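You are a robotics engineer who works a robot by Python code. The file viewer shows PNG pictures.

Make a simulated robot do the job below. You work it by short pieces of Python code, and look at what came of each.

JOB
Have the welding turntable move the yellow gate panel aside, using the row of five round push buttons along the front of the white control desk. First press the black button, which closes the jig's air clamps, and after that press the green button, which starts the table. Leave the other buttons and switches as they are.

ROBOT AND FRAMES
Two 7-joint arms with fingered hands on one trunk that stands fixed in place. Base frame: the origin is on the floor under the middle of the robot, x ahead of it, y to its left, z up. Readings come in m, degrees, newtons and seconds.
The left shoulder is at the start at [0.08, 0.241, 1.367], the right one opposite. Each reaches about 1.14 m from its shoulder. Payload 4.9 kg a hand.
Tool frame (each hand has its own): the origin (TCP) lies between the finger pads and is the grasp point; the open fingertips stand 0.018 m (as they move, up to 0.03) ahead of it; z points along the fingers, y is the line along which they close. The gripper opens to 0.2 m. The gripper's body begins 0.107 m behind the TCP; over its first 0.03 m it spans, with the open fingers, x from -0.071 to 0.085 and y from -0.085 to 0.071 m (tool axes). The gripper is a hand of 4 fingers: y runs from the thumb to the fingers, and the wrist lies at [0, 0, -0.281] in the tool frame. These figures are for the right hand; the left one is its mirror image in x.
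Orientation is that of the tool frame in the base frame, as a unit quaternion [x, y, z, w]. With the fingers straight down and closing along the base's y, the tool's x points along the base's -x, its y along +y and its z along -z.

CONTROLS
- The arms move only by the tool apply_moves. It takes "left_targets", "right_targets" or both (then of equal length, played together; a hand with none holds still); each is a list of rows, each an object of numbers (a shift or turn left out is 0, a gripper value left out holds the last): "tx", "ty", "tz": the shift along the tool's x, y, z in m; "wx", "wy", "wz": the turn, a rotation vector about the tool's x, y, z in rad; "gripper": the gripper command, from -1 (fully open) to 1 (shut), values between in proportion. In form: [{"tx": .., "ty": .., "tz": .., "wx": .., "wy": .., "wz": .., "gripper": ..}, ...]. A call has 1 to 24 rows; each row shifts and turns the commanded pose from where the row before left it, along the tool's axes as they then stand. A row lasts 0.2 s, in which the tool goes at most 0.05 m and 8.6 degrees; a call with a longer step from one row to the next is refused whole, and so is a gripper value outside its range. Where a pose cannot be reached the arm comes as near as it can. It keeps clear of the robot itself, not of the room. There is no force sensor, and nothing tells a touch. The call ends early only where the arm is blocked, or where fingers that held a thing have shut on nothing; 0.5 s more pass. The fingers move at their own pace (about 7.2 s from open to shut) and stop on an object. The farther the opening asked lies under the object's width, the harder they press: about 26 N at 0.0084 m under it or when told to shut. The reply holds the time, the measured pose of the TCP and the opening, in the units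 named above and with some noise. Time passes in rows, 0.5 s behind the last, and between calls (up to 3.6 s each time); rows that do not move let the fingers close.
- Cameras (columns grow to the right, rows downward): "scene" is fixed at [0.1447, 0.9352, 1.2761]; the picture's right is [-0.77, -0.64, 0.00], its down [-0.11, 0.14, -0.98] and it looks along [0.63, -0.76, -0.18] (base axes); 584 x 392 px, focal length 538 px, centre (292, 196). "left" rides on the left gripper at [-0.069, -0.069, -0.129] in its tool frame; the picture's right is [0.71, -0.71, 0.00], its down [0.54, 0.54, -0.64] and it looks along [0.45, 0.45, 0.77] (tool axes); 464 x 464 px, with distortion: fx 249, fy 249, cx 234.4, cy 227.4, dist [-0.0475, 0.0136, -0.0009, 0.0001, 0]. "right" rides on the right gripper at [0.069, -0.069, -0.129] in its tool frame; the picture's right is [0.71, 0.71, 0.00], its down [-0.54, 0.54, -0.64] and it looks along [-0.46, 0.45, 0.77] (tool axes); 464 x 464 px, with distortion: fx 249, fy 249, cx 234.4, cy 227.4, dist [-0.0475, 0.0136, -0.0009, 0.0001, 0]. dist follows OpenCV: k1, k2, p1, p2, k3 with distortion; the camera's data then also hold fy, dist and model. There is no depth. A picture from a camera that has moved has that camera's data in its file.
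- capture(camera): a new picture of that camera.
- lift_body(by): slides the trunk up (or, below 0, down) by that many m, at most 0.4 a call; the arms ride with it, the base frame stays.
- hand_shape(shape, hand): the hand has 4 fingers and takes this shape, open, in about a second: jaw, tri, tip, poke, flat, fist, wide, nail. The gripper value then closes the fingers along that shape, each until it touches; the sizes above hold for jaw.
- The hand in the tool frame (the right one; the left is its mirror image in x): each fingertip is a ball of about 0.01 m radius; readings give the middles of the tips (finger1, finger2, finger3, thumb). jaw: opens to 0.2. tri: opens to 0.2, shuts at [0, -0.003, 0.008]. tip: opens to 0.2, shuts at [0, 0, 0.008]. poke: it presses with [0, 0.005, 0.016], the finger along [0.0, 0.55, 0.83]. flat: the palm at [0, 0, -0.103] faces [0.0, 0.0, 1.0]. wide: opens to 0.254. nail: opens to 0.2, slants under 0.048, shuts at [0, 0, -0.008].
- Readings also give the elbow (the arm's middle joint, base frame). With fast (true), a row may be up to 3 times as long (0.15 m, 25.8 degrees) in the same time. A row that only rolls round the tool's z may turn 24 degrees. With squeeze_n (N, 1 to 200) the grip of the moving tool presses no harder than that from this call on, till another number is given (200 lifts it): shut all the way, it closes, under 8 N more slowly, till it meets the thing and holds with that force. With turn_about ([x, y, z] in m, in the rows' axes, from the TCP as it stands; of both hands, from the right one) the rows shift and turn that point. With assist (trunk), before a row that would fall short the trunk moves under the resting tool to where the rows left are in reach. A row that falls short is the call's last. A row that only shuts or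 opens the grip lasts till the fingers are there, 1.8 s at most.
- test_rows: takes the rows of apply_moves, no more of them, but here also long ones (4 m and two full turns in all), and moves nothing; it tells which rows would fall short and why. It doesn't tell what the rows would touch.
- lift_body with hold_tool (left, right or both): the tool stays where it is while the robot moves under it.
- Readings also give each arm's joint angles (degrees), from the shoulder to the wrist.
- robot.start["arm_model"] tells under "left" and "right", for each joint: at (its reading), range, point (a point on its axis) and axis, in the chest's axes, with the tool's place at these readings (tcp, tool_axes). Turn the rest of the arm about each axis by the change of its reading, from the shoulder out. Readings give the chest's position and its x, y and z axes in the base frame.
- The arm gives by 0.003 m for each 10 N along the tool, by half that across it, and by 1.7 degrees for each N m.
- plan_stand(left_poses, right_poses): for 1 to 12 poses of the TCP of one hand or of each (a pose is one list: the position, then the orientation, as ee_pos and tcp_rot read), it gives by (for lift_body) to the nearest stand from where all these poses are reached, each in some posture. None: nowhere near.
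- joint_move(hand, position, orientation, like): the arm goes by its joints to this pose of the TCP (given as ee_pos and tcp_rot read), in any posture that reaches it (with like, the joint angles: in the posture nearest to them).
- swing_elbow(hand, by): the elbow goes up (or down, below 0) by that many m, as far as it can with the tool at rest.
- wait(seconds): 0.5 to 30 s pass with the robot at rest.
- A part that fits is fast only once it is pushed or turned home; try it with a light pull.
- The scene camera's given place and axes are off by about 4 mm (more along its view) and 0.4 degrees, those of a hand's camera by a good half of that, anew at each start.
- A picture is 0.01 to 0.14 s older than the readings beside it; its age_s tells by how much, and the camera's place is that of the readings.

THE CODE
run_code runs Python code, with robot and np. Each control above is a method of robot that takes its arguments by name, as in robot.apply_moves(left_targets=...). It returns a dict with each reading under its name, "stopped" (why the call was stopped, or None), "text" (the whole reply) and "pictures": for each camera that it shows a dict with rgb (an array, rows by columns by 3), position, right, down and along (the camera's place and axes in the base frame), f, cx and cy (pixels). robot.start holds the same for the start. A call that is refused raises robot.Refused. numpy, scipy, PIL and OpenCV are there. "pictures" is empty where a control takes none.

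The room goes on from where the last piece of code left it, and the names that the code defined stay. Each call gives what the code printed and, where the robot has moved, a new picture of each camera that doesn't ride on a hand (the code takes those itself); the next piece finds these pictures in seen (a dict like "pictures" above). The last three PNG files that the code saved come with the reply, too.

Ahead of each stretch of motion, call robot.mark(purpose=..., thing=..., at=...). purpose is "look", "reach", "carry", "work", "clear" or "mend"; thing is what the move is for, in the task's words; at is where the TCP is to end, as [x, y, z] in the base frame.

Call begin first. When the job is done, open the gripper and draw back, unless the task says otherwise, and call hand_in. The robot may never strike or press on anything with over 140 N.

Request:
begin()

```text
The code runs in /workdir/runs/start0.
time: 0.0
left_ee_pos: [0.5763, 0.6686, 1.096]
left_tcp_rot: [0.0, 1.0, -0.001, -0.001]
left_opening: 0.1999
left_shape: jaw
left_fingertips: [[-0.1102, 0.0004, 0.0084], [0.0, 0.1104, 0.0082], [0.1101, 0.0, 0.0077], [-0.0004, -0.1104, 0.0082]]
left_joint angles: [-3.1, 86.6, 85.0, 93.5, -86.7, -95.2, -0.1]
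left_elbow: [0.528, 0.2578, 1.3445]
right_ee_pos: [0.7515, -0.3118, 1.1444]
right_tcp_rot: [0.0, 1.0, -0.001, -0.001]
right_opening: 0.1998
right_shape: jaw
right_fingertips: [[0.1088, -0.0001, 0.0083], [-0.0004, 0.1087, 0.0083], [-0.1088, 0.0005, 0.0073], [-0.0003, -0.11, 0.0078]]
right_joint angles: [43.3, 74.0, -62.9, 89.3, 71.6, -115.5, -52.1]
right_elbow: [0.4219, -0.515, 1.2624]
trunk travel left (down, up): [-0.385, 0.455]
chest position: [0.007, -0.0005, 1.3665]
chest axes: [[1.0, -0.0002, -0.0054], [0.0002, 1.0, 0.0], [0.0054, 0.0, 1.0]]
at 0 s; pictures: scene
```

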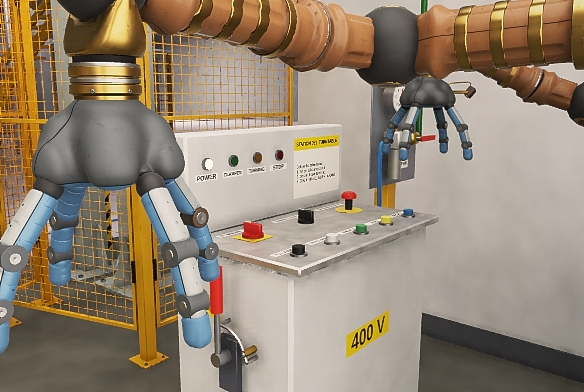

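```python
from PIL import Image
import json
print(robot.start.keys())
print(robot.start['text'])
print(robot.start['arm_model'])
P={}
for c in ['scene','left','right']:
    r=robot.capture(camera=c)
    p=r['pictures'][c]; P[c]=p
    print(c,{k:v for k,v in p.items() if k!='rgb'})
    im=Image.fromarray(p['rgb']); im.resize((im.width*2,im.height*2),Image.LANCZOS).save(c+'.png')
```

```text
dict_keys(['stopped', 'text', 'time', 'left_ee_pos', 'left_tcp_rot', 'left_opening', 'left_shape', 'left_fingertips', 'left_joint angles', 'left_elbow', 'right_ee_pos', 'right_tcp_rot', 'right_opening', 'right_shape', 'right_fingertips', 'right_joint angles', 'right_elbow', 'trunk travel left (down, up)', 'chest position', 'chest axes', 'pictures', 'arm_model'])
time: 0.0
left_ee_pos: [0.5763, 0.6686, 1.096]
left_tcp_rot: [0.0, 1.0, -0.001, -0.001]
left_opening: 0.1999
left_shape: jaw
left_fingertips: [[-0.1102, 0.0004, 0.0084], [0.0, 0.1104, 0.0082], [0.1101, 0.0, 0.0077], [-0.0004, -0.1104, 0.0082]]
left_joint angles: [-3.1, 86.6, 85.0, 93.5, -86.7, -95.2, -0.1]
left_elbow: [0.528, 0.2578, 1.3445]
right_ee_pos: [0.7515, -0.3118, 1.1444]
right_tcp_rot: [0.0, 1.0, -0.001, -0.001]
right_opening: 0.1998
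right_shape: jaw
right_fingertips: [[0.1088, -0.0001, 0.0083], [-0.0004, 0.1087, 0.0083], [-0.1088, 0.0005, 0.0073], [-0.0003, -0.11, 0.0078]]
right_joint angles: [43.3, 74.0, -62.9, 89.3, 71.6, -115.5, -52.1]
right_elbow: [0.4219, -0.515, 1.2624]
trunk travel left (down, up): [-0.385, 0.455]
chest position: [0.007, -0.0005, 1.3665]
chest axes: [[1.0, -0.0002, -0.0054], [0.0002, 1.0, 0.0], [0.0054, 0.0, 1.0]]
{'left': {'at': [-3.13, 86.63, 85.03, 93.54, -86.67, -95.16, -0.13], 'range': [[-107.0, 107.0], [-66.0, 124.0], [-147.0, 147.0], [2.0, 147.0], [-164.0, 164.0], [-115.0, 115.0], [-172.0, 172.0]], 'point': [[0.072, 0.241, 0.1109], [0.0726, 0.241, 0.0005], [0.2064, 0.2337, -0.0066], [0.521, 0.2578, -0.0198], [0.562, 0.3896, -0.0099], [0.5612, 0.6692, 0.0153], [0.5619, 0.6692, -0.0547]], 'axis': [[-0.0054, 0.0, 1.0], [-0.0546, -0.9985, -0.0003], [-0.9971, 0.0545, 0.0535], [0.0485, -0.0897, 0.9948], [0.0027, -0.9959, -0.0899], [1.0, 0.0018, 0.0098], [-0.0098, 0.0001, 1.0]], 'slides': [False, False, False, False, False, False, False], 'tcp': [0.564, 0.6692, -0.2654], 'tool_axes': [[-1.0, 0.0005, -0.0098], [0.0005, 1.0, -0.0001], [0.0098, -0.0001, -1.0]]}, 'right': {'at': [43.32, 74.01, -62.93, 89.3, 71.64, -115.53, -52.14], 'range': [[-107.0, 107.0], [-66.0, 124.0], [-147.0, 147.0], [2.0, 147.0], [-164.0, 164.0], [-115.0, 115.0], [-172.0, 172.0]], 'point': [[0.072, -0.2409, 0.1109], [0.0726, -0.2409, 0.0006], [0.1666, -0.3294, -0.0359], [0.415, -0.5126, -0.1027], [0.5372, -0.4671, -0.0563], [0.736, -0.3116, 0.0666], [0.7367, -0.3117, -0.0034]], 'axis': [[0.0054, 0.0, -1.0], [-0.6861, -0.7275, -0.0037], [0.7008, -0.6596, -0.2718], [-0.1383, -0.4994, 0.8553], [0.7083, 0.5537, 0.4379], [0.6134, -0.7898, 0.0064], [0.0099, -0.0004, -1.0]], 'slides': [False, False, False, False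, False, False, False], 'tcp': [0.7388, -0.3117, -0.2141], 'tool_axes': [[-1.0, 0.0005, -0.0099], [0.0005, 1.0, -0.0004], [0.0099, -0.0004, -1.0]]}}
scene {'position': array([0.1447, 0.9352, 1.2761]), 'right': array([-0.7688, -0.6395,  0.    ]), 'down': array([-0.1128,  0.1356, -0.9843]), 'along': array([ 0.6295, -0.7567, -0.1764]), 'f': 538.5, 'cx': 292.0, 'cy': 196.0, 'age_s': 0.114}
left {'position': array([0.6448, 0.5986, 1.225 ]), 'right': array([-0.7081, -0.7061,  0.0008]), 'down': array([-0.5409,  0.5431,  0.6423]), 'along': array([-0.454 ,  0.4543, -0.7665]), 'f': 249.0, 'cx': 234.4, 'cy': 227.4, 'fy': 249.0, 'dist': array([-0.0475,  0.0136, -0.0009,  0.0001,  0.    ]), 'model': 'radial', 'age_s': 0.142}
right {'position': array([ 0.6811, -0.3823,  1.2748]), 'right': array([-7.066e-01,  7.076e-01, -2.000e-04]), 'down': array([0.5416, 0.541 , 0.6434]), 'along': array([ 0.4553,  0.4545, -0.7656]), 'f': 249.0, 'cx': 234.4, 'cy': 227.4, 'fy': 249.0, 'dist': array([-0.0475,  0.0136, -0.0009,  0.0001,  0.    ]), 'model': 'radial', 'age_s': 0.135}
at 0 s; pictures: scene.png, left.png, right.png
```

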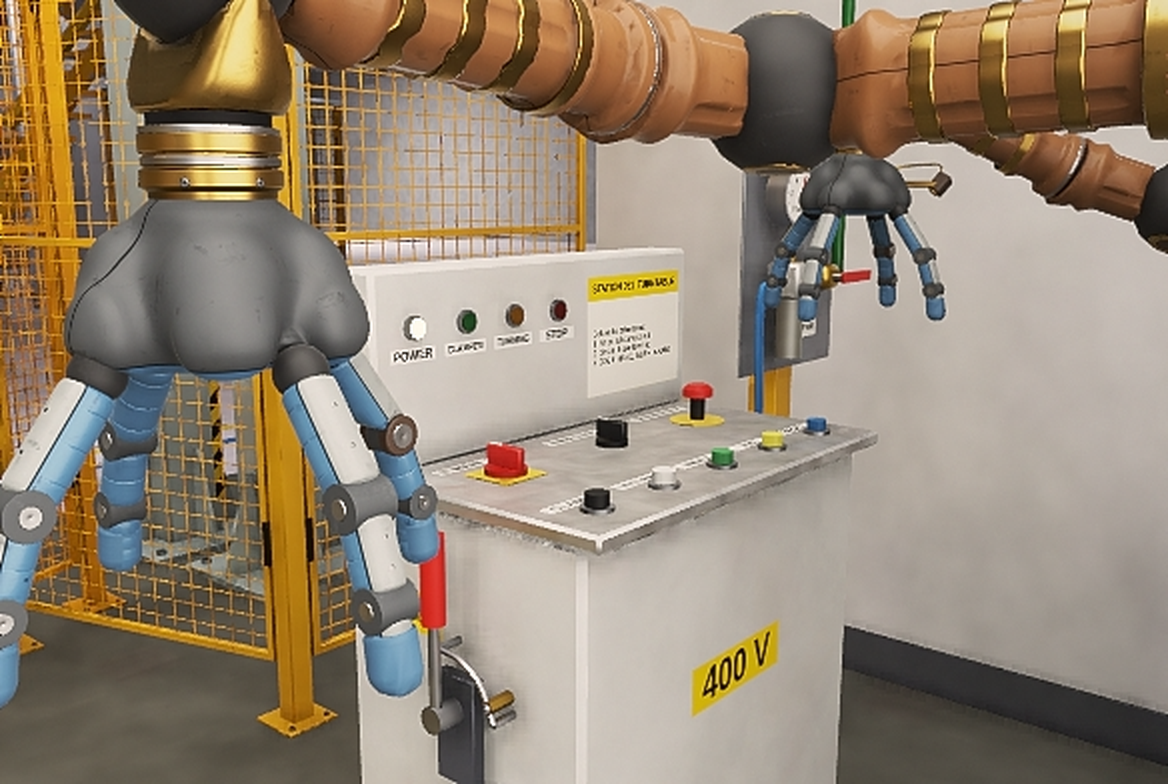

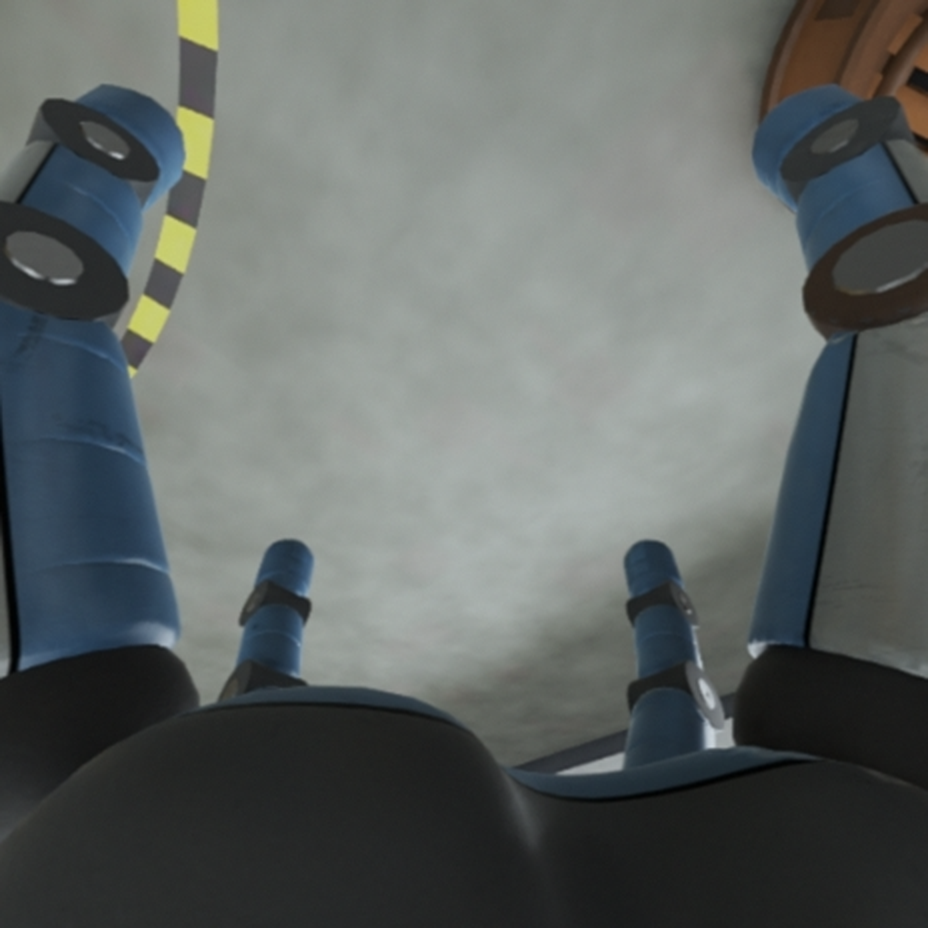

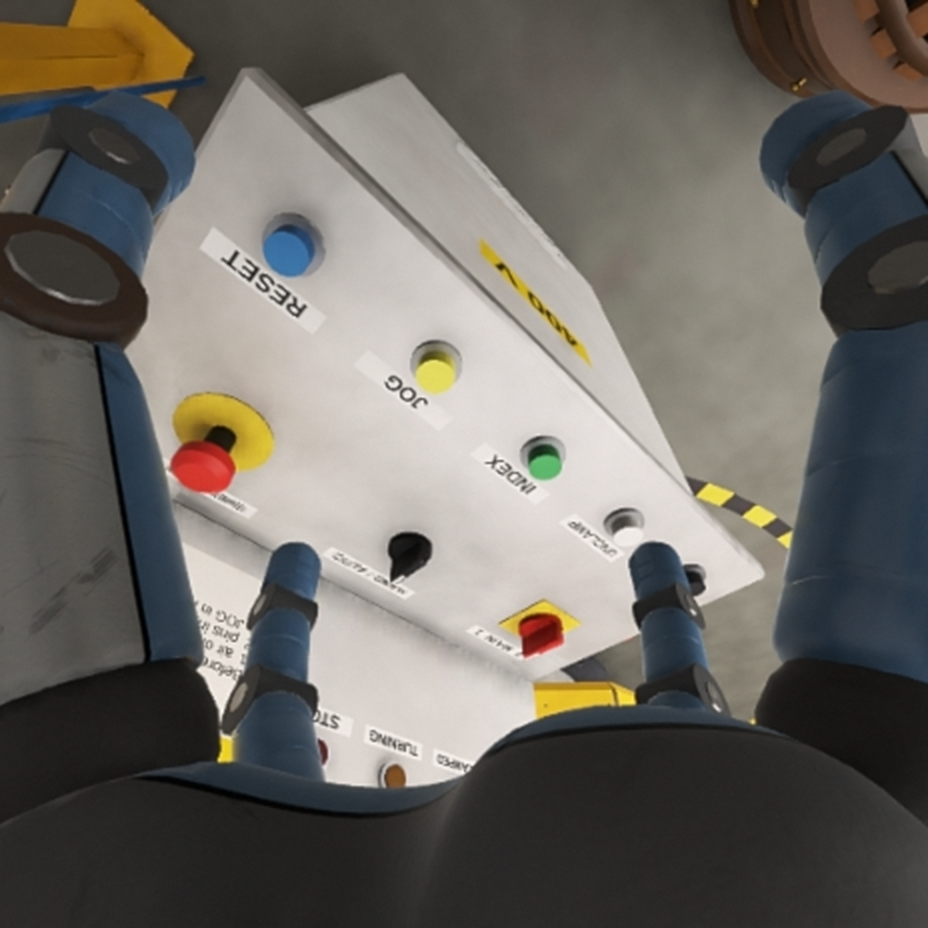

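```python
import cv2
def avg(c,n=8):
    a=[robot.capture(camera=c)['pictures'][c] for i in range(n)]
    p=dict(a[-1]); p['rgb']=np.mean([x['rgb'].astype(float) for x in a],0).round().astype(np.uint8)
    for k in ['position','right','down','along']: p[k]=np.mean([x[k] for x in a],0)
    return p
def crop(p,box,s,name,rot=0):
    im=Image.fromarray(p['rgb']).crop(box); im=im.resize((im.width*s,im.height*s),Image.BICUBIC)
    if rot: im=im.rotate(rot,expand=True)
    im.save(name)
S0=avg('scene',3); R0=avg('right',3)
crop(S0,(180,120,350,220),7,'a.png')
crop(S0,(280,185,440,285),7,'b.png')
crop(R0,(110,90,390,340),4,'c.png')
print(robot.capture(camera='scene')['time'])
```

```text
Traceback (most recent call last):
  File "code2", line 16, in <module>
    print(robot.capture(camera='scene')['time'])
          ~~~~~~~~~~~~~~~~~~~~~~~~~~~~~^^^^^^^^
KeyError: 'time'
at 0 s; pictures: a.png, b.png, c.png
```

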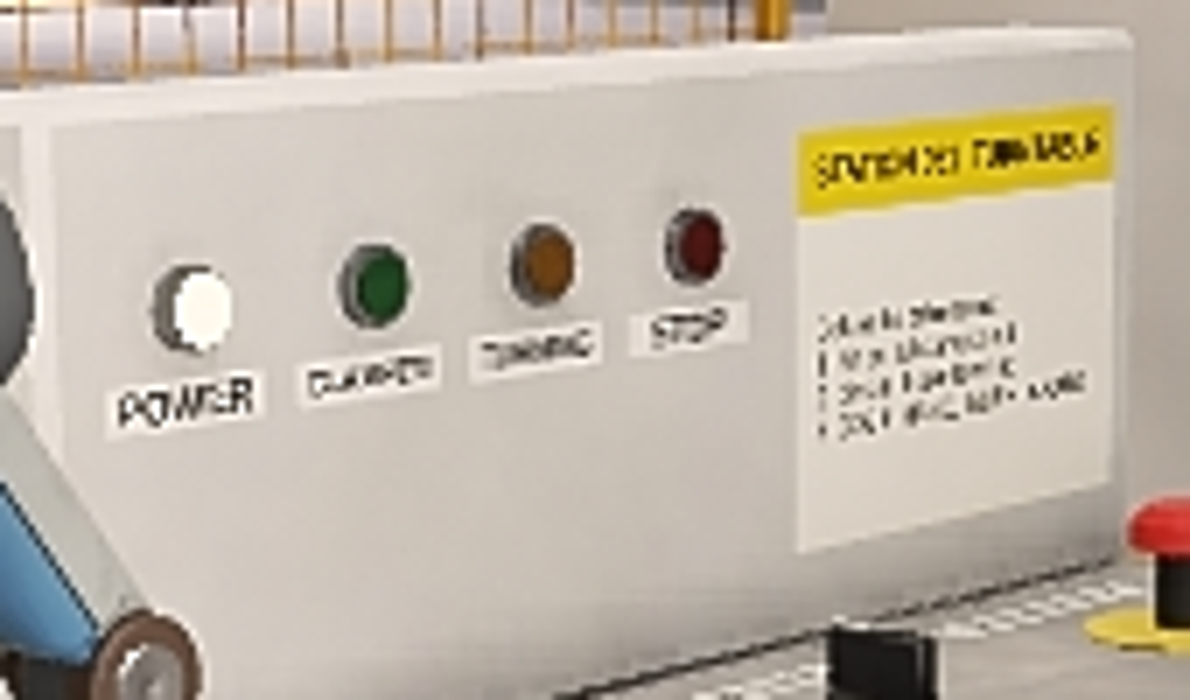

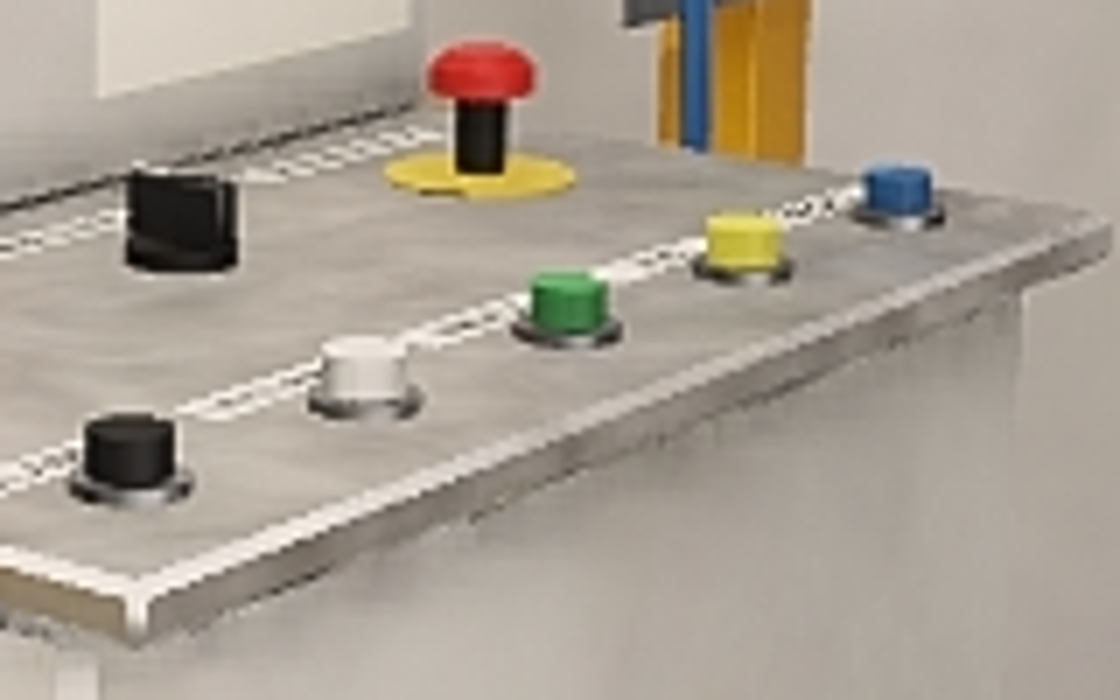

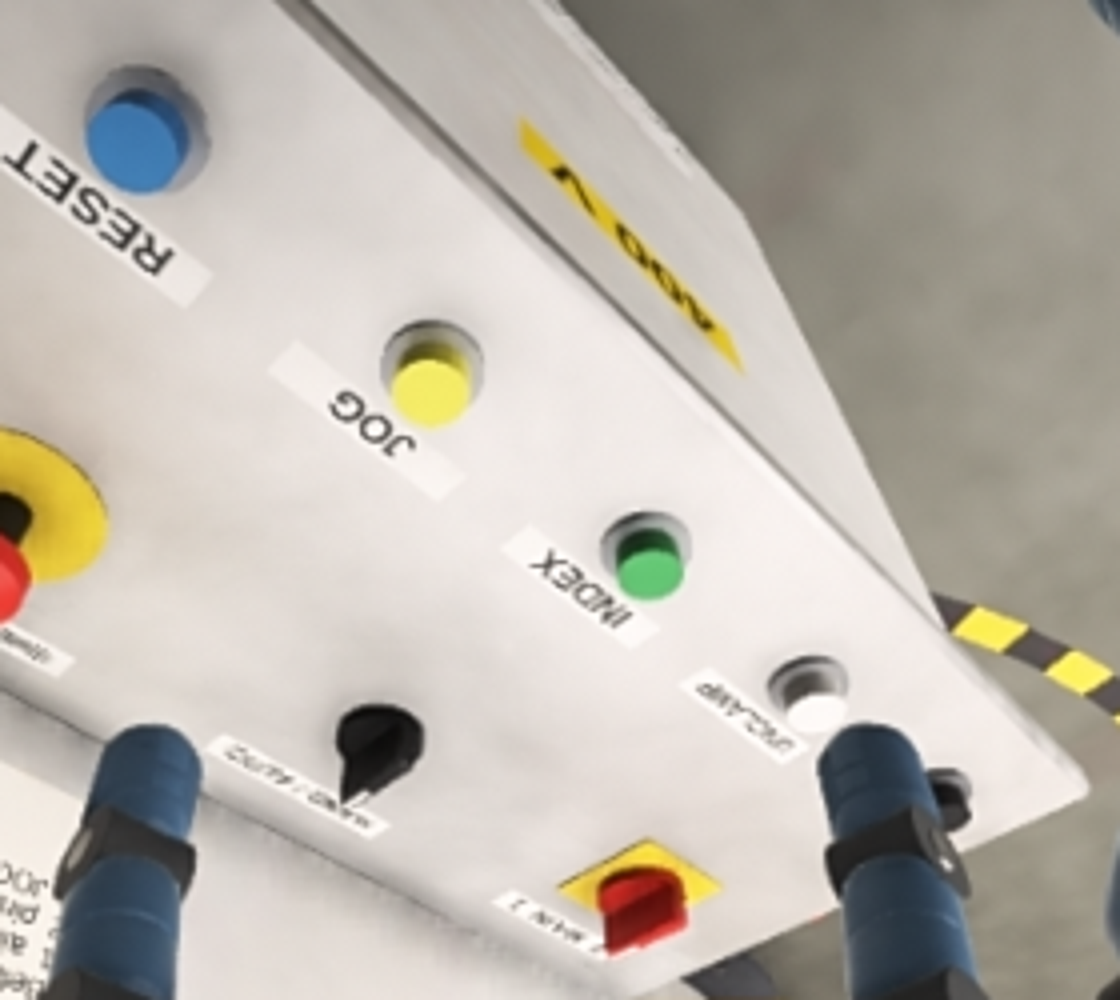

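```python
def ray(p,u,v):
    if 'dist' in p:
        K=np.array([[p['f'],0,p['cx']],[0,p['fy'],p['cy']],[0,0,1.]])
        x,y=cv2.undistortPoints(np.array([[[u,v]]],float),K,np.array(p['dist']))[0,0]
    else: x,y=(u-p['cx'])/p['f'],(v-p['cy'])/p['f']
    d=p['along']+x*p['right']+y*p['down']; return np.array(p['position']),d/np.linalg.norm(d)
def tri(rs):
    A=sum(np.eye(3)-np.outer(d,d) for o,d in rs); b=sum((np.eye(3)-np.outer(d,d))@o for o,d in rs)
    X=np.linalg.solve(A,b); return X,[np.linalg.norm(np.cross(X-o,d)) for o,d in rs]
def proj(p,X):
    d=np.array(X)-p['position']; c=np.array([d@p['right'],d@p['down'],d@p['along']])
    if 'dist' in p:
        K=np.array([[p['f'],0,p['cx']],[0,p['fy'],p['cy']],[0,0,1.]])
        return cv2.projectPoints(c[None],np.zeros(3),np.zeros(3),K,np.array(p['dist']))[0][0,0]
    return np.array([p['cx']+p['f']*c[0]/c[2],p['cy']+p['f']*c[1]/c[2]])
def onz(r,z): o,d=r; return o+d*(z-o[2])/d[2]
np.set_printoptions(precision=4,suppress=True)
sc={'black':(130,424),'white':(365,346),'green':(570,280),'yellow':(744,221),'blue':(898,173),'corner':(135,592),'estop':(482,50)}
rc={'white':(817,712),'green':(650,575),'yellow':(431,393),'blue':(135,147),'corner':(1088,790)}
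for off in (0,-.5):
  B={}
  for k in rc:
    X,e=tri([ray(S0,280+sc[k][0]/7+off,185+sc[k][1]/7+off),ray(R0,110+rc[k][0]/4+off,90+rc[k][1]/4+off)]); B[k]=X
    print(k,X,np.array(e))
  print(onz(ray(S0,280+130/7+off,185+424/7+off),B['white'][2]), 2*B['white']-B['green'])
crop(S0,(360,60,480,200),6,'a.png')
crop(S0,(0,0,310,260),4,'b.png')
```

```text
white [ 0.8272 -0.0294  0.9753] [0.0025 0.0025]
green [ 0.8272 -0.1505  0.9757] [0.002 0.002]
yellow [ 0.8272 -0.2702  0.9764] [0.0023 0.0023]
blue [ 0.827  -0.3896  0.9759] [0.0022 0.0022]
corner [0.7692 0.16   0.9522] [0.0023 0.0023]
[0.8317 0.0879 0.9753] [0.8272 0.0917 0.9748]
white [ 0.8281 -0.0302  0.9753] [0.0036 0.0036]
green [ 0.8281 -0.1513  0.9759] [0.0031 0.0031]
yellow [ 0.828  -0.2709  0.9768] [0.0034 0.0034]
blue [ 0.8277 -0.3899  0.9767] [0.0033 0.0033]
corner [0.7702 0.1591 0.952 ] [0.0033 0.0033]
[0.8348 0.0857 0.9753] [0.8282 0.091  0.9747]
at 0 s; pictures: a.png, b.png
```

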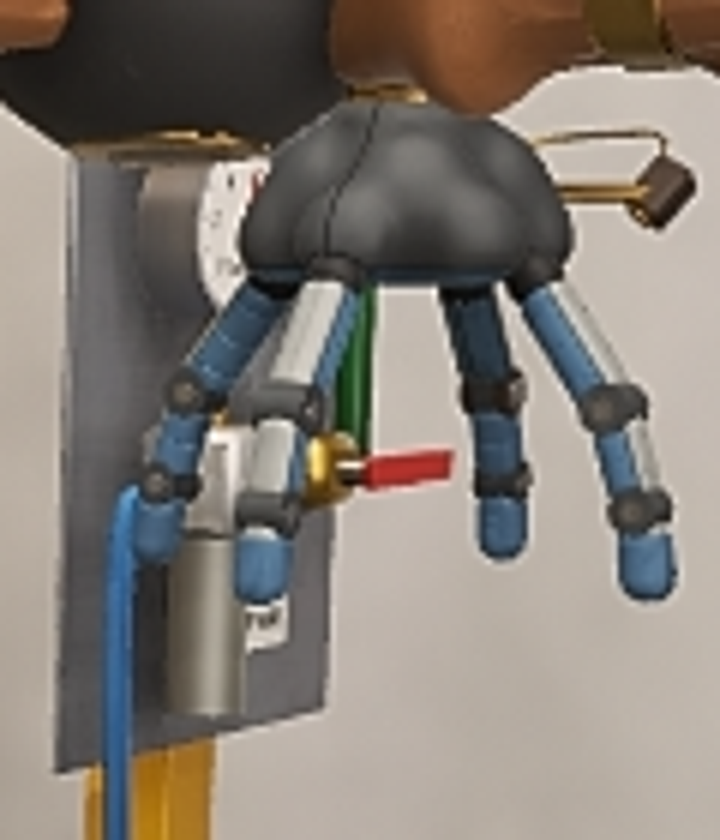

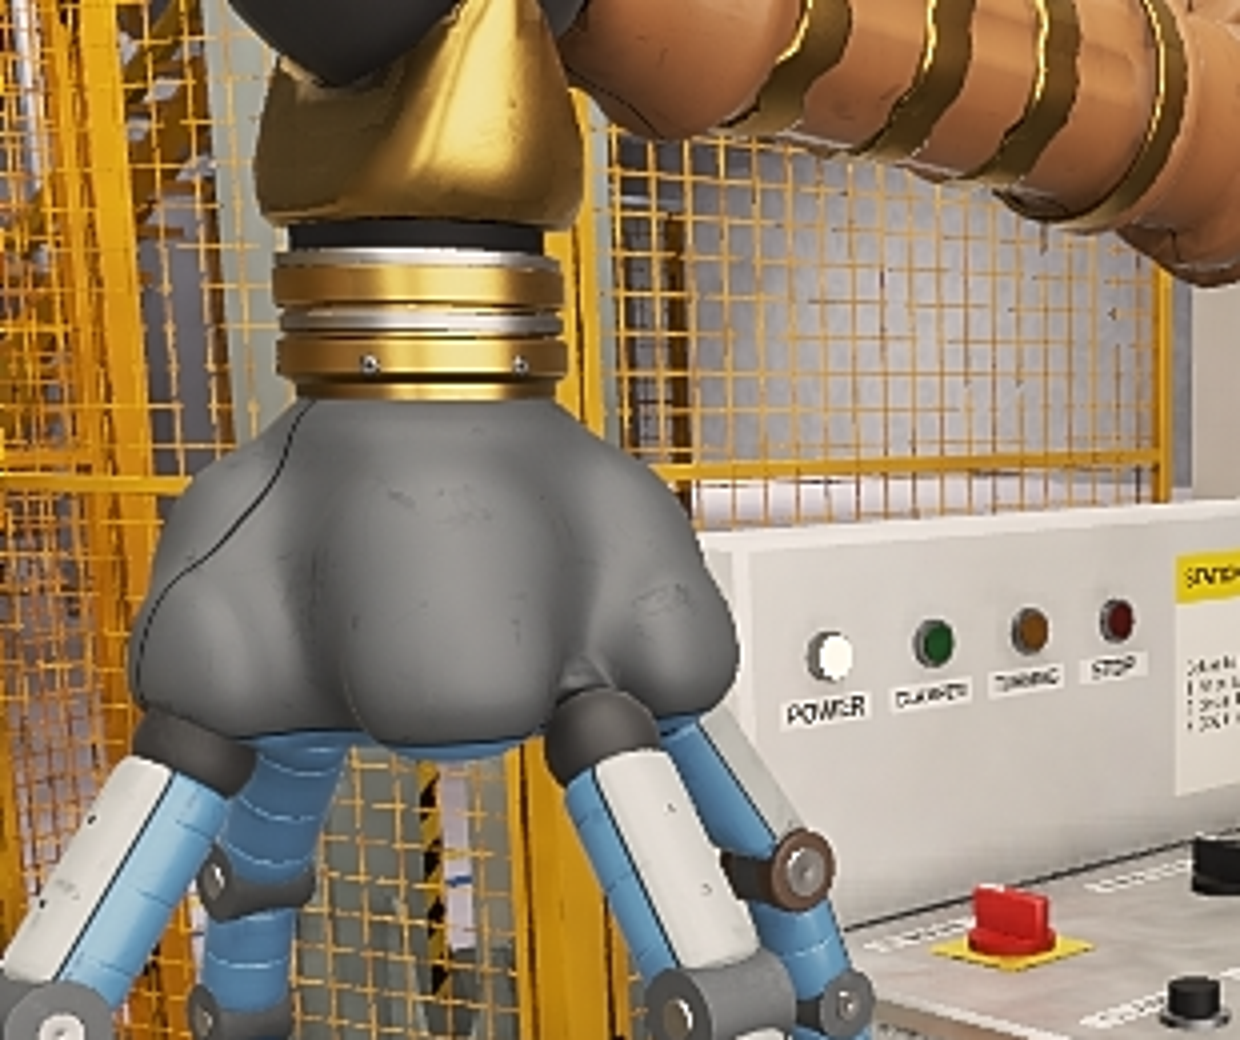

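```python
from scipy.spatial.transform import Rotation as Rot
st=robot.start
cur={'p':np.array(st['right_ee_pos']),'R':Rot.from_quat(st['right_tcp_rot'])}
def rows_for(pts,Rs=None,c=None):
    c=c or cur; p=c['p'].copy(); R=c['R']; rows=[]
    for i,q in enumerate(pts):
        Rn=Rs[i] if Rs is not None else R
        t=R.inv().apply(np.array(q)-p); w=(R.inv()*Rn).as_rotvec()
        rows.append(dict(tx=float(t[0]),ty=float(t[1]),tz=float(t[2]),wx=float(w[0]),wy=float(w[1]),wz=float(w[2])))
        p=np.array(q,float); R=Rn
    return rows,{'p':p,'R':R}
rows,_=rows_for([[0.828,0.09,1.04],[0.828,0.09,0.98],[0.828,0.09,1.04],[0.828,-0.15,1.04],[0.828,-0.15,0.98],[0.828,-0.15,1.04],[0.72,-0.25,1.12]])
print(robot.test_rows(right_targets=rows)['text'])
for n,(u,v) in {'back edge L':(215,233),'back edge R':(339,200),'main':(253,237),'sel':(306,221),'estop':(349,210)}.items(): print(n,onz(ray(S0,u,v),0.953))
```

```text
every row is in reach
right fingertips at the last pose, as now bent (base frame): [[0.609, -0.25, 1.113], [0.718, -0.141, 1.113], [0.827, -0.25, 1.113], [0.718, -0.36, 1.113]]
back edge L [1.1135 0.0667 0.953 ]
back edge R [ 1.1323 -0.492   0.953 ]
main [1.0145 0.0353 0.953 ]
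sel [ 1.0238 -0.1807  0.953 ]
estop [ 1.0168 -0.3778  0.953 ]
at 0 s; pictures: scene
```

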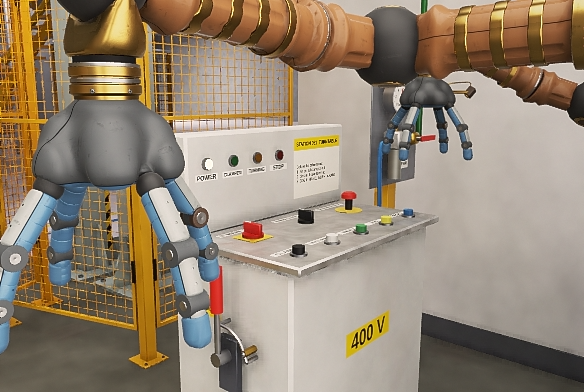

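```python
robot.mark(purpose='reach',thing='black button',at=[0.828,0.09,1.025])
r=robot.hand_shape(shape='poke',hand='right'); print(r['text'])
R1=avg('right',2); S1=avg('scene',2)
crop(R1,(0,0,464,464),2,'a.png'); crop(S1,(360,60,500,200),6,'b.png')
```

```text
time: 1.6
left_ee_pos: [0.5761, 0.6689, 1.0963]
left_tcp_rot: [0.0, 1.0, -0.001, -0.001]
left_opening: 0.1999
left_shape: jaw
left_fingertips: [[-0.1102, 0.0004, 0.0084], [0.0, 0.1104, 0.0082], [0.1101, 0.0, 0.0077], [-0.0004, -0.1104, 0.0082]]
left_joint angles: [-3.1, 86.6, 85.0, 93.5, -86.7, -95.2, -0.1]
left_elbow: [0.5247, 0.2571, 1.3465]
right_ee_pos: [0.7516, -0.3116, 1.1447]
right_tcp_rot: [0.0, 1.0, -0.001, -0.001]
right_opening: 0.0
right_shape: poke
right_fingertips: [[0.0328, 0.0005, -0.0365], [-0.0001, 0.0332, -0.0348], [-0.0329, 0.0005, -0.0372], [0.0004, 0.0012, 0.0062]]
right_joint angles: [43.3, 74.0, -62.9, 89.3, 71.7, -115.6, -52.1]
right_elbow: [0.4219, -0.515, 1.2624]
trunk travel left (down, up): [-0.385, 0.455]
chest position: [0.0071, -0.0005, 1.3665]
chest axes: [[1.0, 0.0, -0.0054], [0.0, 1.0, 0.0], [0.0054, 0.0, 1.0]]
at 2 s; pictures: scene, a.png, b.png
```

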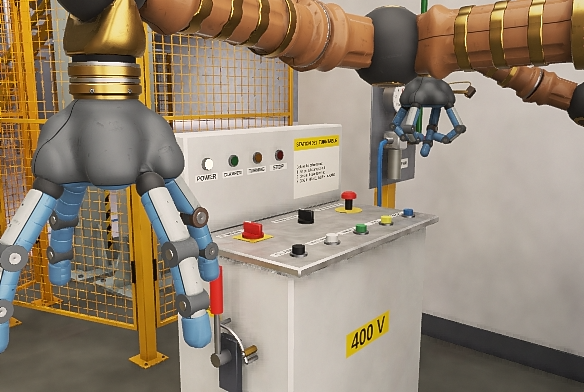

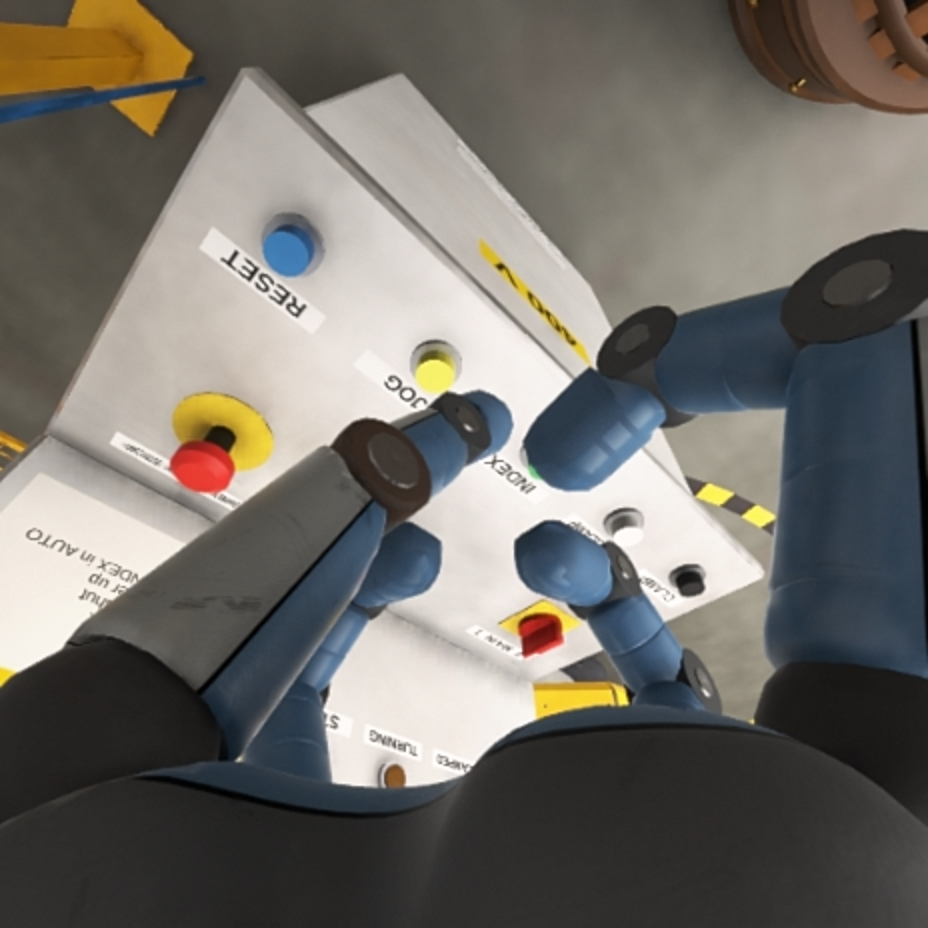

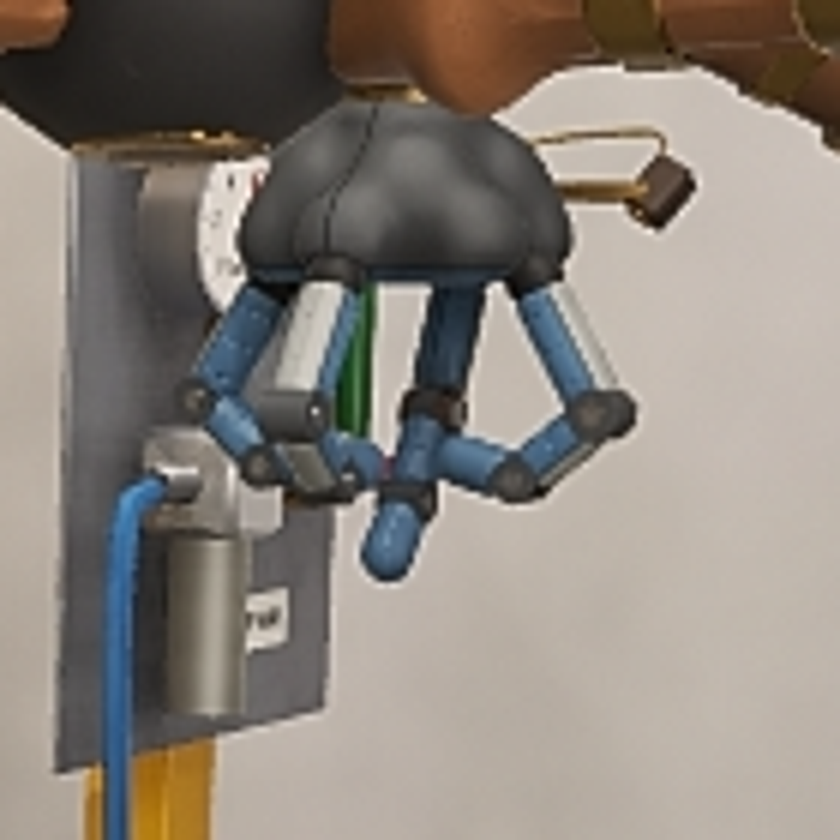

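```python
print(tri([ray(S0,280+130/7,185+424/7),ray(R1,691/2,585/2)]))
def ease(n): 
    t=np.arange(1,n+1)/n; return (1-np.cos(np.pi*t))/2
def bez(cp,s):
    cp=[np.array(c,float) for c in cp]
    while len(cp)>1: cp=[a+(b-a)*s for a,b in zip(cp,cp[1:])]
    return cp[0]
def go(pts,Rs=None):
    global cur
    rows,c=rows_for(pts,Rs)
    r=robot.apply_moves(right_targets=rows); cur=c
    print(r['stopped'],r['time'],'cmd',cur['p'])
    for k in ['right_ee_pos','right_tcp_rot','right_fingertips','right_joint angles','right_elbow']: print(k,r[k])
    return r
cur={'p':np.array([0.7515,-0.3117,1.1445]),'R':Rot.from_quat(st['right_tcp_rot'])}
pts=[bez([cur['p'],[0.81,0.0,1.10],[0.828,0.09,1.025]],s) for s in ease(16)]
print(np.linalg.norm(np.diff([cur['p']]+pts,axis=0),axis=1))
r=go(pts)
R2=avg('right',2); S2=avg('scene',2)
crop(R2,(0,0,464,464),2,'a.png'); crop(S2,(190,70,450,290),4,'b.png')
```

```text
(array([0.827 , 0.0892, 0.973 ]), [np.float64(0.004300577414407292), np.float64(0.0043005774144073755)])
[0.0061 0.0179 0.0284 0.0367 0.0424 0.0454 0.0457 0.0435 0.0396 0.0344
 0.0286 0.0228 0.0171 0.0119 0.007  0.0023]
None 6.1 cmd [0.828 0.09  1.025]
right_ee_pos [0.8266, 0.0896, 1.0268]
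right_tcp_rot [0.001, 1.0, -0.001, -0.001]
right_fingertips [[0.0345, 0.0002, -0.0378], [0.0003, 0.0338, -0.0395], [-0.0339, -0.0001, -0.0373], [-0.0002, -0.0003, 0.0078]]
right_joint angles [0.3, 82.0, -81.5, 51.1, 78.2, -91.4, -39.9]
right_elbow [0.523, -0.2031, 1.311]
at 6 s; pictures: scene, a.png, b.png
```

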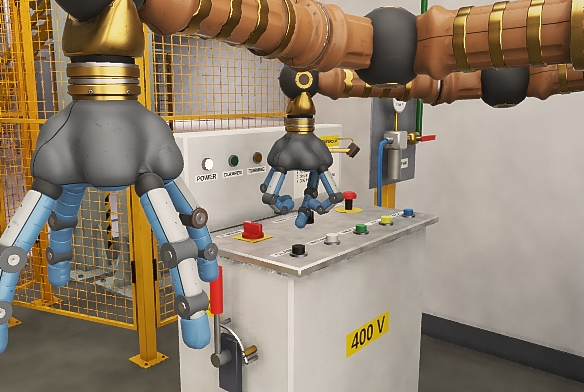

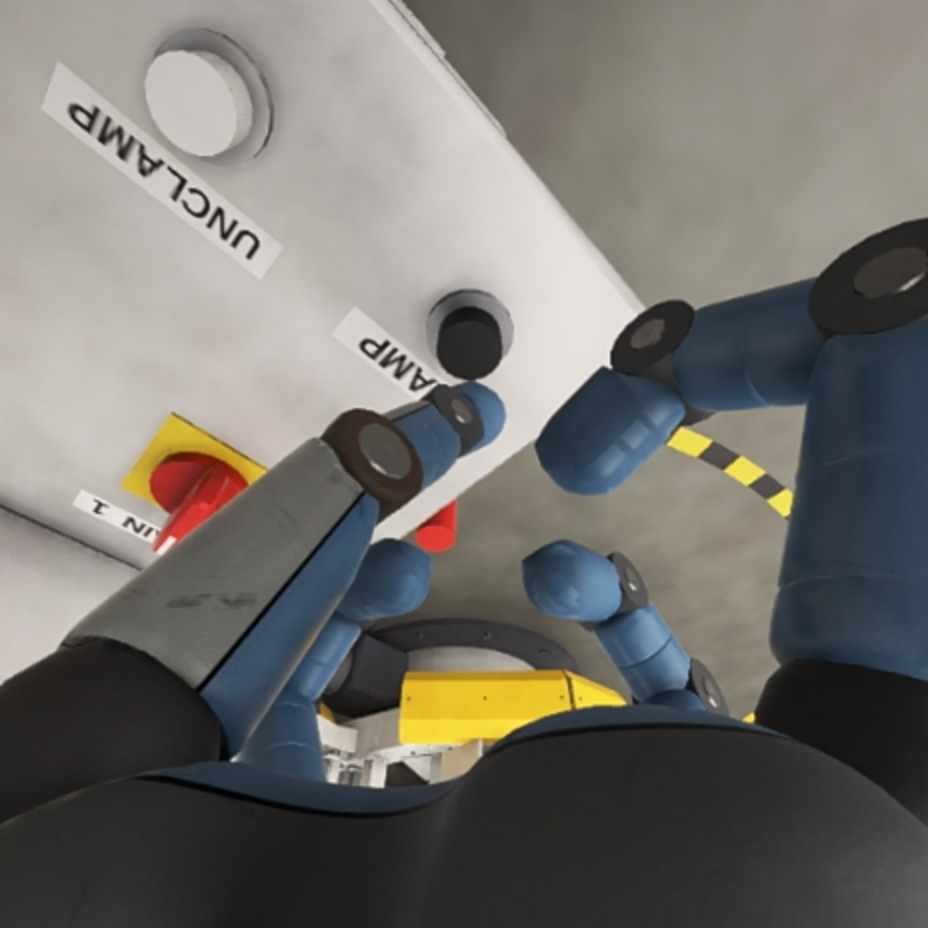

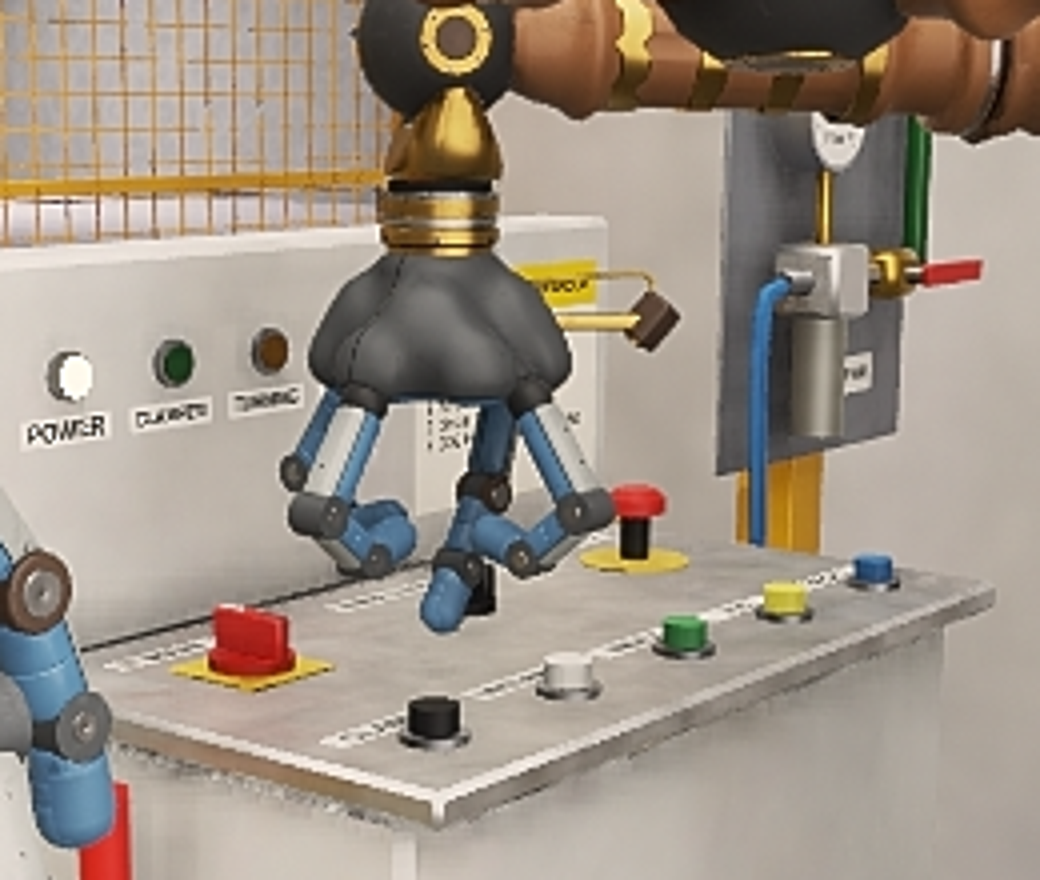

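```python
for n,a,b,c in [('black',(469,352),(691,585),sc['black']),('white',(190,103),(220+817/2,180+712/2),sc['white'])]:
    rs=[ray(R2,a[0]/2-.5,a[1]/2-.5),ray(R1,b[0]/2-.5,b[1]/2-.5),ray(S0,280+c[0]/7,185+c[1]/7)]
    print(n,tri(rs[:2]),tri([rs[0],rs[2]]),tri(rs),onz(rs[0],0.975),sep='\n  ')
tip=np.array(r['right_ee_pos'])+Rot.from_quat(r['right_tcp_rot']).apply(r['right_fingertips'][3])
print(tip,proj(R2,tip)*2,(proj(S2,tip)-[270,200])*12)
q=dict(R2); q['rgb']=(255*(R2['rgb']/255.)**0.55).astype(np.uint8)
crop(q,(190,130,280,240),9,'a.png'); crop(S2,(270,200,340,270),12,'b.png')
```

```text
black
  (array([0.8279, 0.0921, 0.9663]), [np.float64(0.0019604153240728368), np.float64(0.0019604153240728407)])
  (array([0.8282, 0.0898, 0.9754]), [np.float64(0.0017303847731400346), np.float64(0.0017303847731400743)])
  (array([0.8274, 0.089 , 0.9725]), [np.float64(0.0007702742012023735), np.float64(0.00494252740582221), np.float64(0.004440986480426831)])
  [0.8267 0.0889 0.975 ]
white
  (array([ 0.826 , -0.0316,  0.9738]), [np.float64(0.000815038859867061), np.float64(0.0008150388598672812)])
  (array([ 0.8276, -0.03  ,  0.9765]), [np.float64(0.0019526072380886587), np.float64(0.0019526072380886663)])
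  (array([ 0.8271, -0.0308,  0.975 ]), [np.float64(0.0009215822987365042), np.float64(0.00249770874562791), np.float64(0.0032468949908311773)])
  [ 0.8264 -0.0314  0.975 ]
[0.8268 0.0893 1.019 ] [468.3226 414.356 ] [360.0885 308.0039]
at 6 s; pictures: a.png, b.png
```

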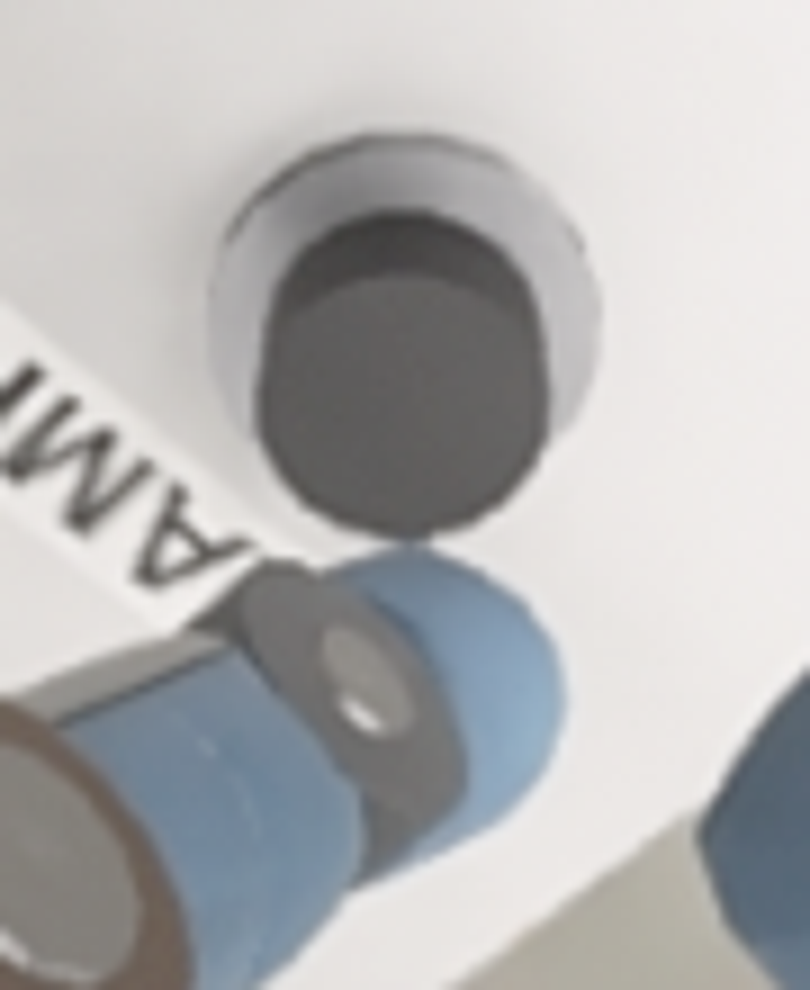

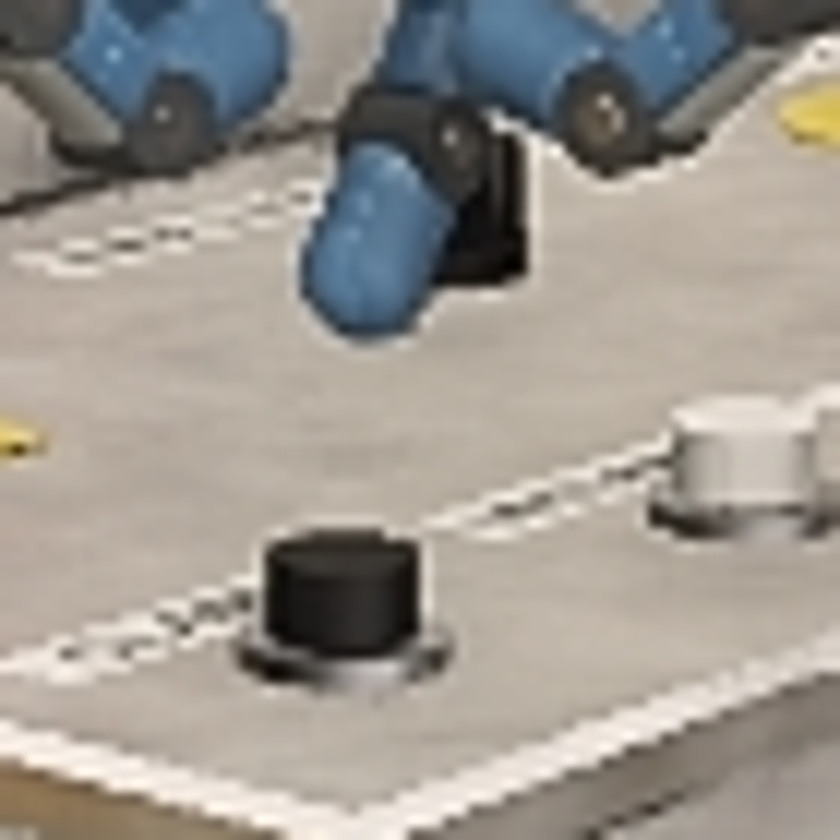

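```python
robot.mark(purpose='work',thing='black button',at=[0.829,0.091,0.978])
p0=cur['p'].copy()
xy=np.array([0.830,0.0913])
pts=[[*(p0[:2]+(xy-p0[:2])*a),z] for a,z in [(0.3,1.017),(0.7,1.005),(1,0.994),(1,0.987),(1,0.982),(1,0.9785),(1,0.9765)]]
r=go(pts)
R3=avg('right',1); S3=avg('scene',1)
crop(R3,(150,130,330,290),5,'a.png'); crop(S3,(190,120,350,280),6,'b.png')
```

```text
None 7.9 cmd [0.83   0.0913 0.9765]
right_ee_pos [0.8284, 0.0904, 0.9829]
right_tcp_rot [0.0, 1.0, -0.001, -0.001]
right_fingertips [[0.0345, 0.0002, -0.0378], [0.0003, 0.0338, -0.0395], [-0.0339, -0.0001, -0.0373], [0.0002, 0.0021, 0.0073]]
right_joint angles [-1.1, 79.0, -81.6, 48.0, 76.0, -88.6, -41.6]
right_elbow [0.5173, -0.1931, 1.2851]
at 8 s; pictures: scene, a.png, b.png
```

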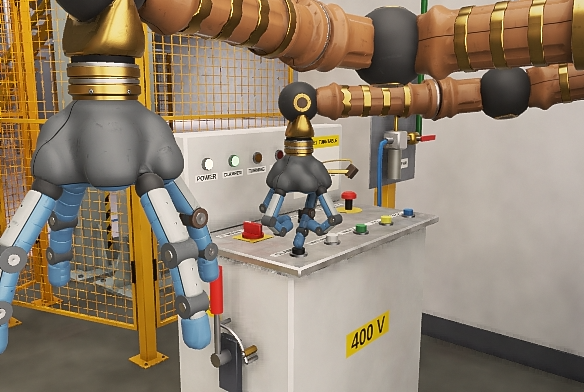

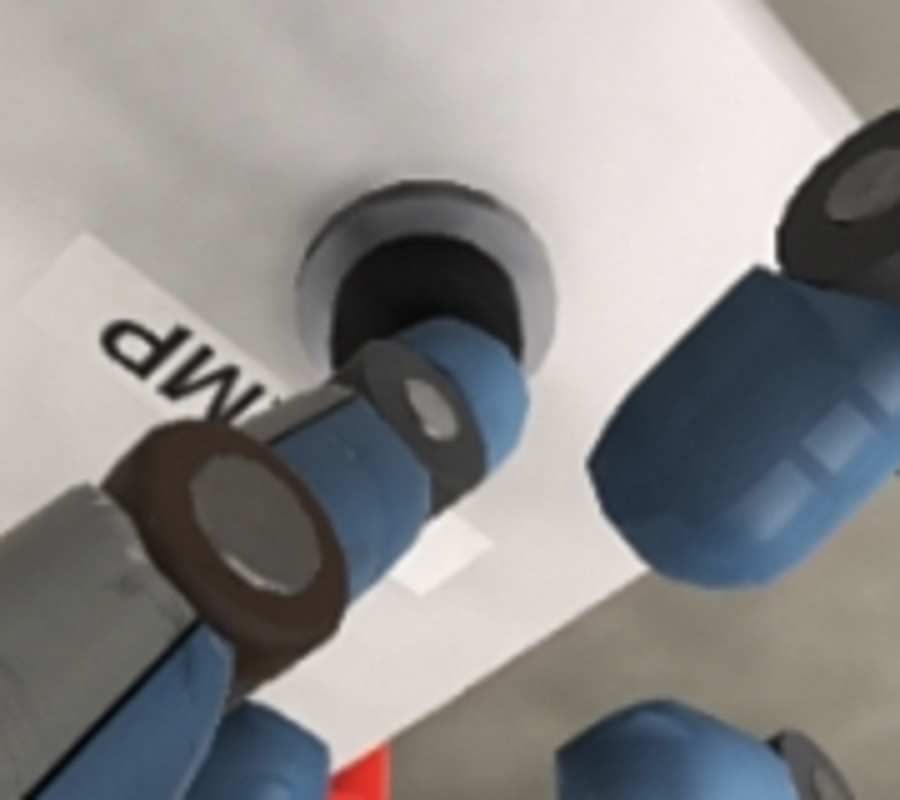

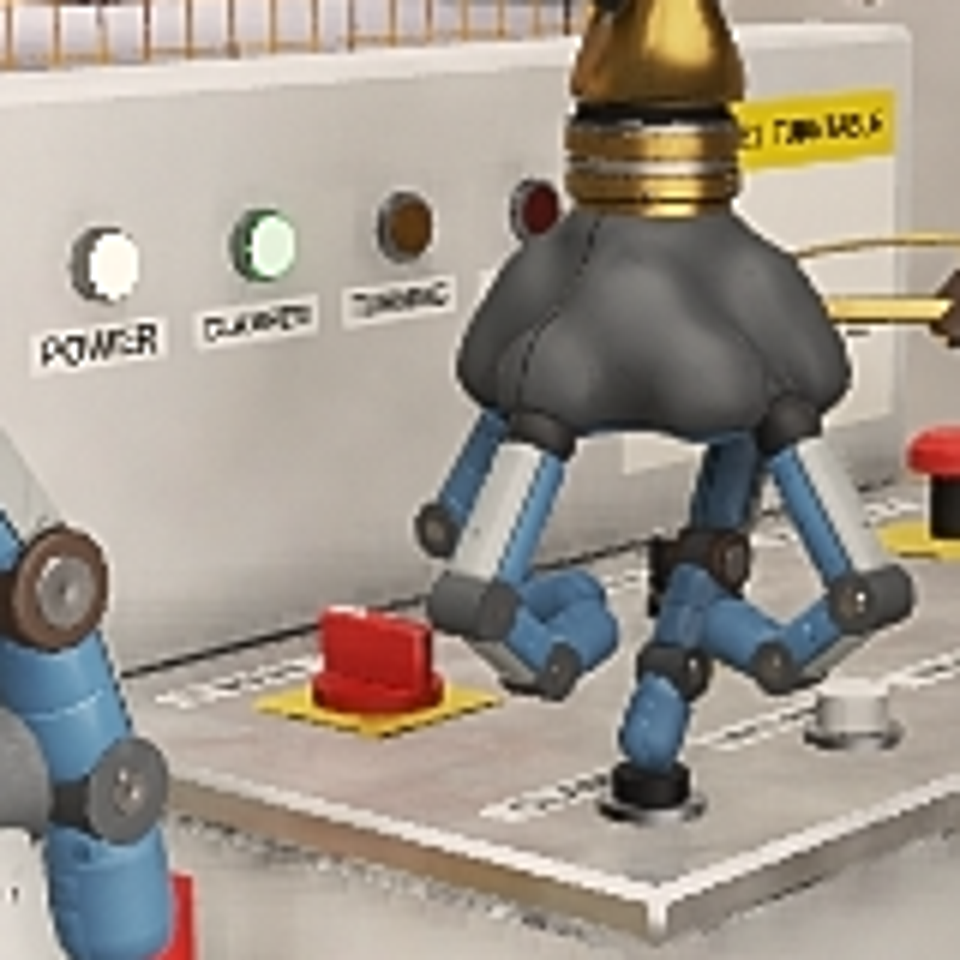

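```python
robot.mark(purpose='reach',thing='green button',at=[0.829,-0.149,1.02])
pts=[[0.830,y,z] for y,z in [(0.0913,0.986),(0.0913,1.002),(0.085,1.02),(0.063,1.033),(0.025,1.04),(-0.02,1.042),(-0.065,1.041),(-0.105,1.037),(-0.131,1.031),(-0.145,1.025),(-0.149,1.02)]]
r=go(pts)
R4=avg('right',1); S4=avg('scene',1)
crop(R4,(0,0,464,464),2,'a.png'); crop(S4,(190,100,450,290),4,'b.png')
print(proj(R4,[0.8286,-0.1492,0.970])*2)
```

```text
None 11.5 cmd [ 0.83  -0.149  1.02 ]
right_ee_pos [0.8282, -0.149, 1.0219]
right_tcp_rot [0.0, 1.0, -0.001, -0.001]
right_fingertips [[0.0345, 0.0002, -0.0378], [0.0003, 0.0338, -0.0395], [-0.0339, -0.0001, -0.0373], [-0.0007, -0.0002, 0.0082]]
right_joint angles [26.7, 79.8, -83.0, 70.8, 77.9, -93.0, -46.8]
right_elbow [0.4937, -0.4014, 1.2961]
[468.0863 353.0809]
at 12 s; pictures: scene, a.png, b.png
```

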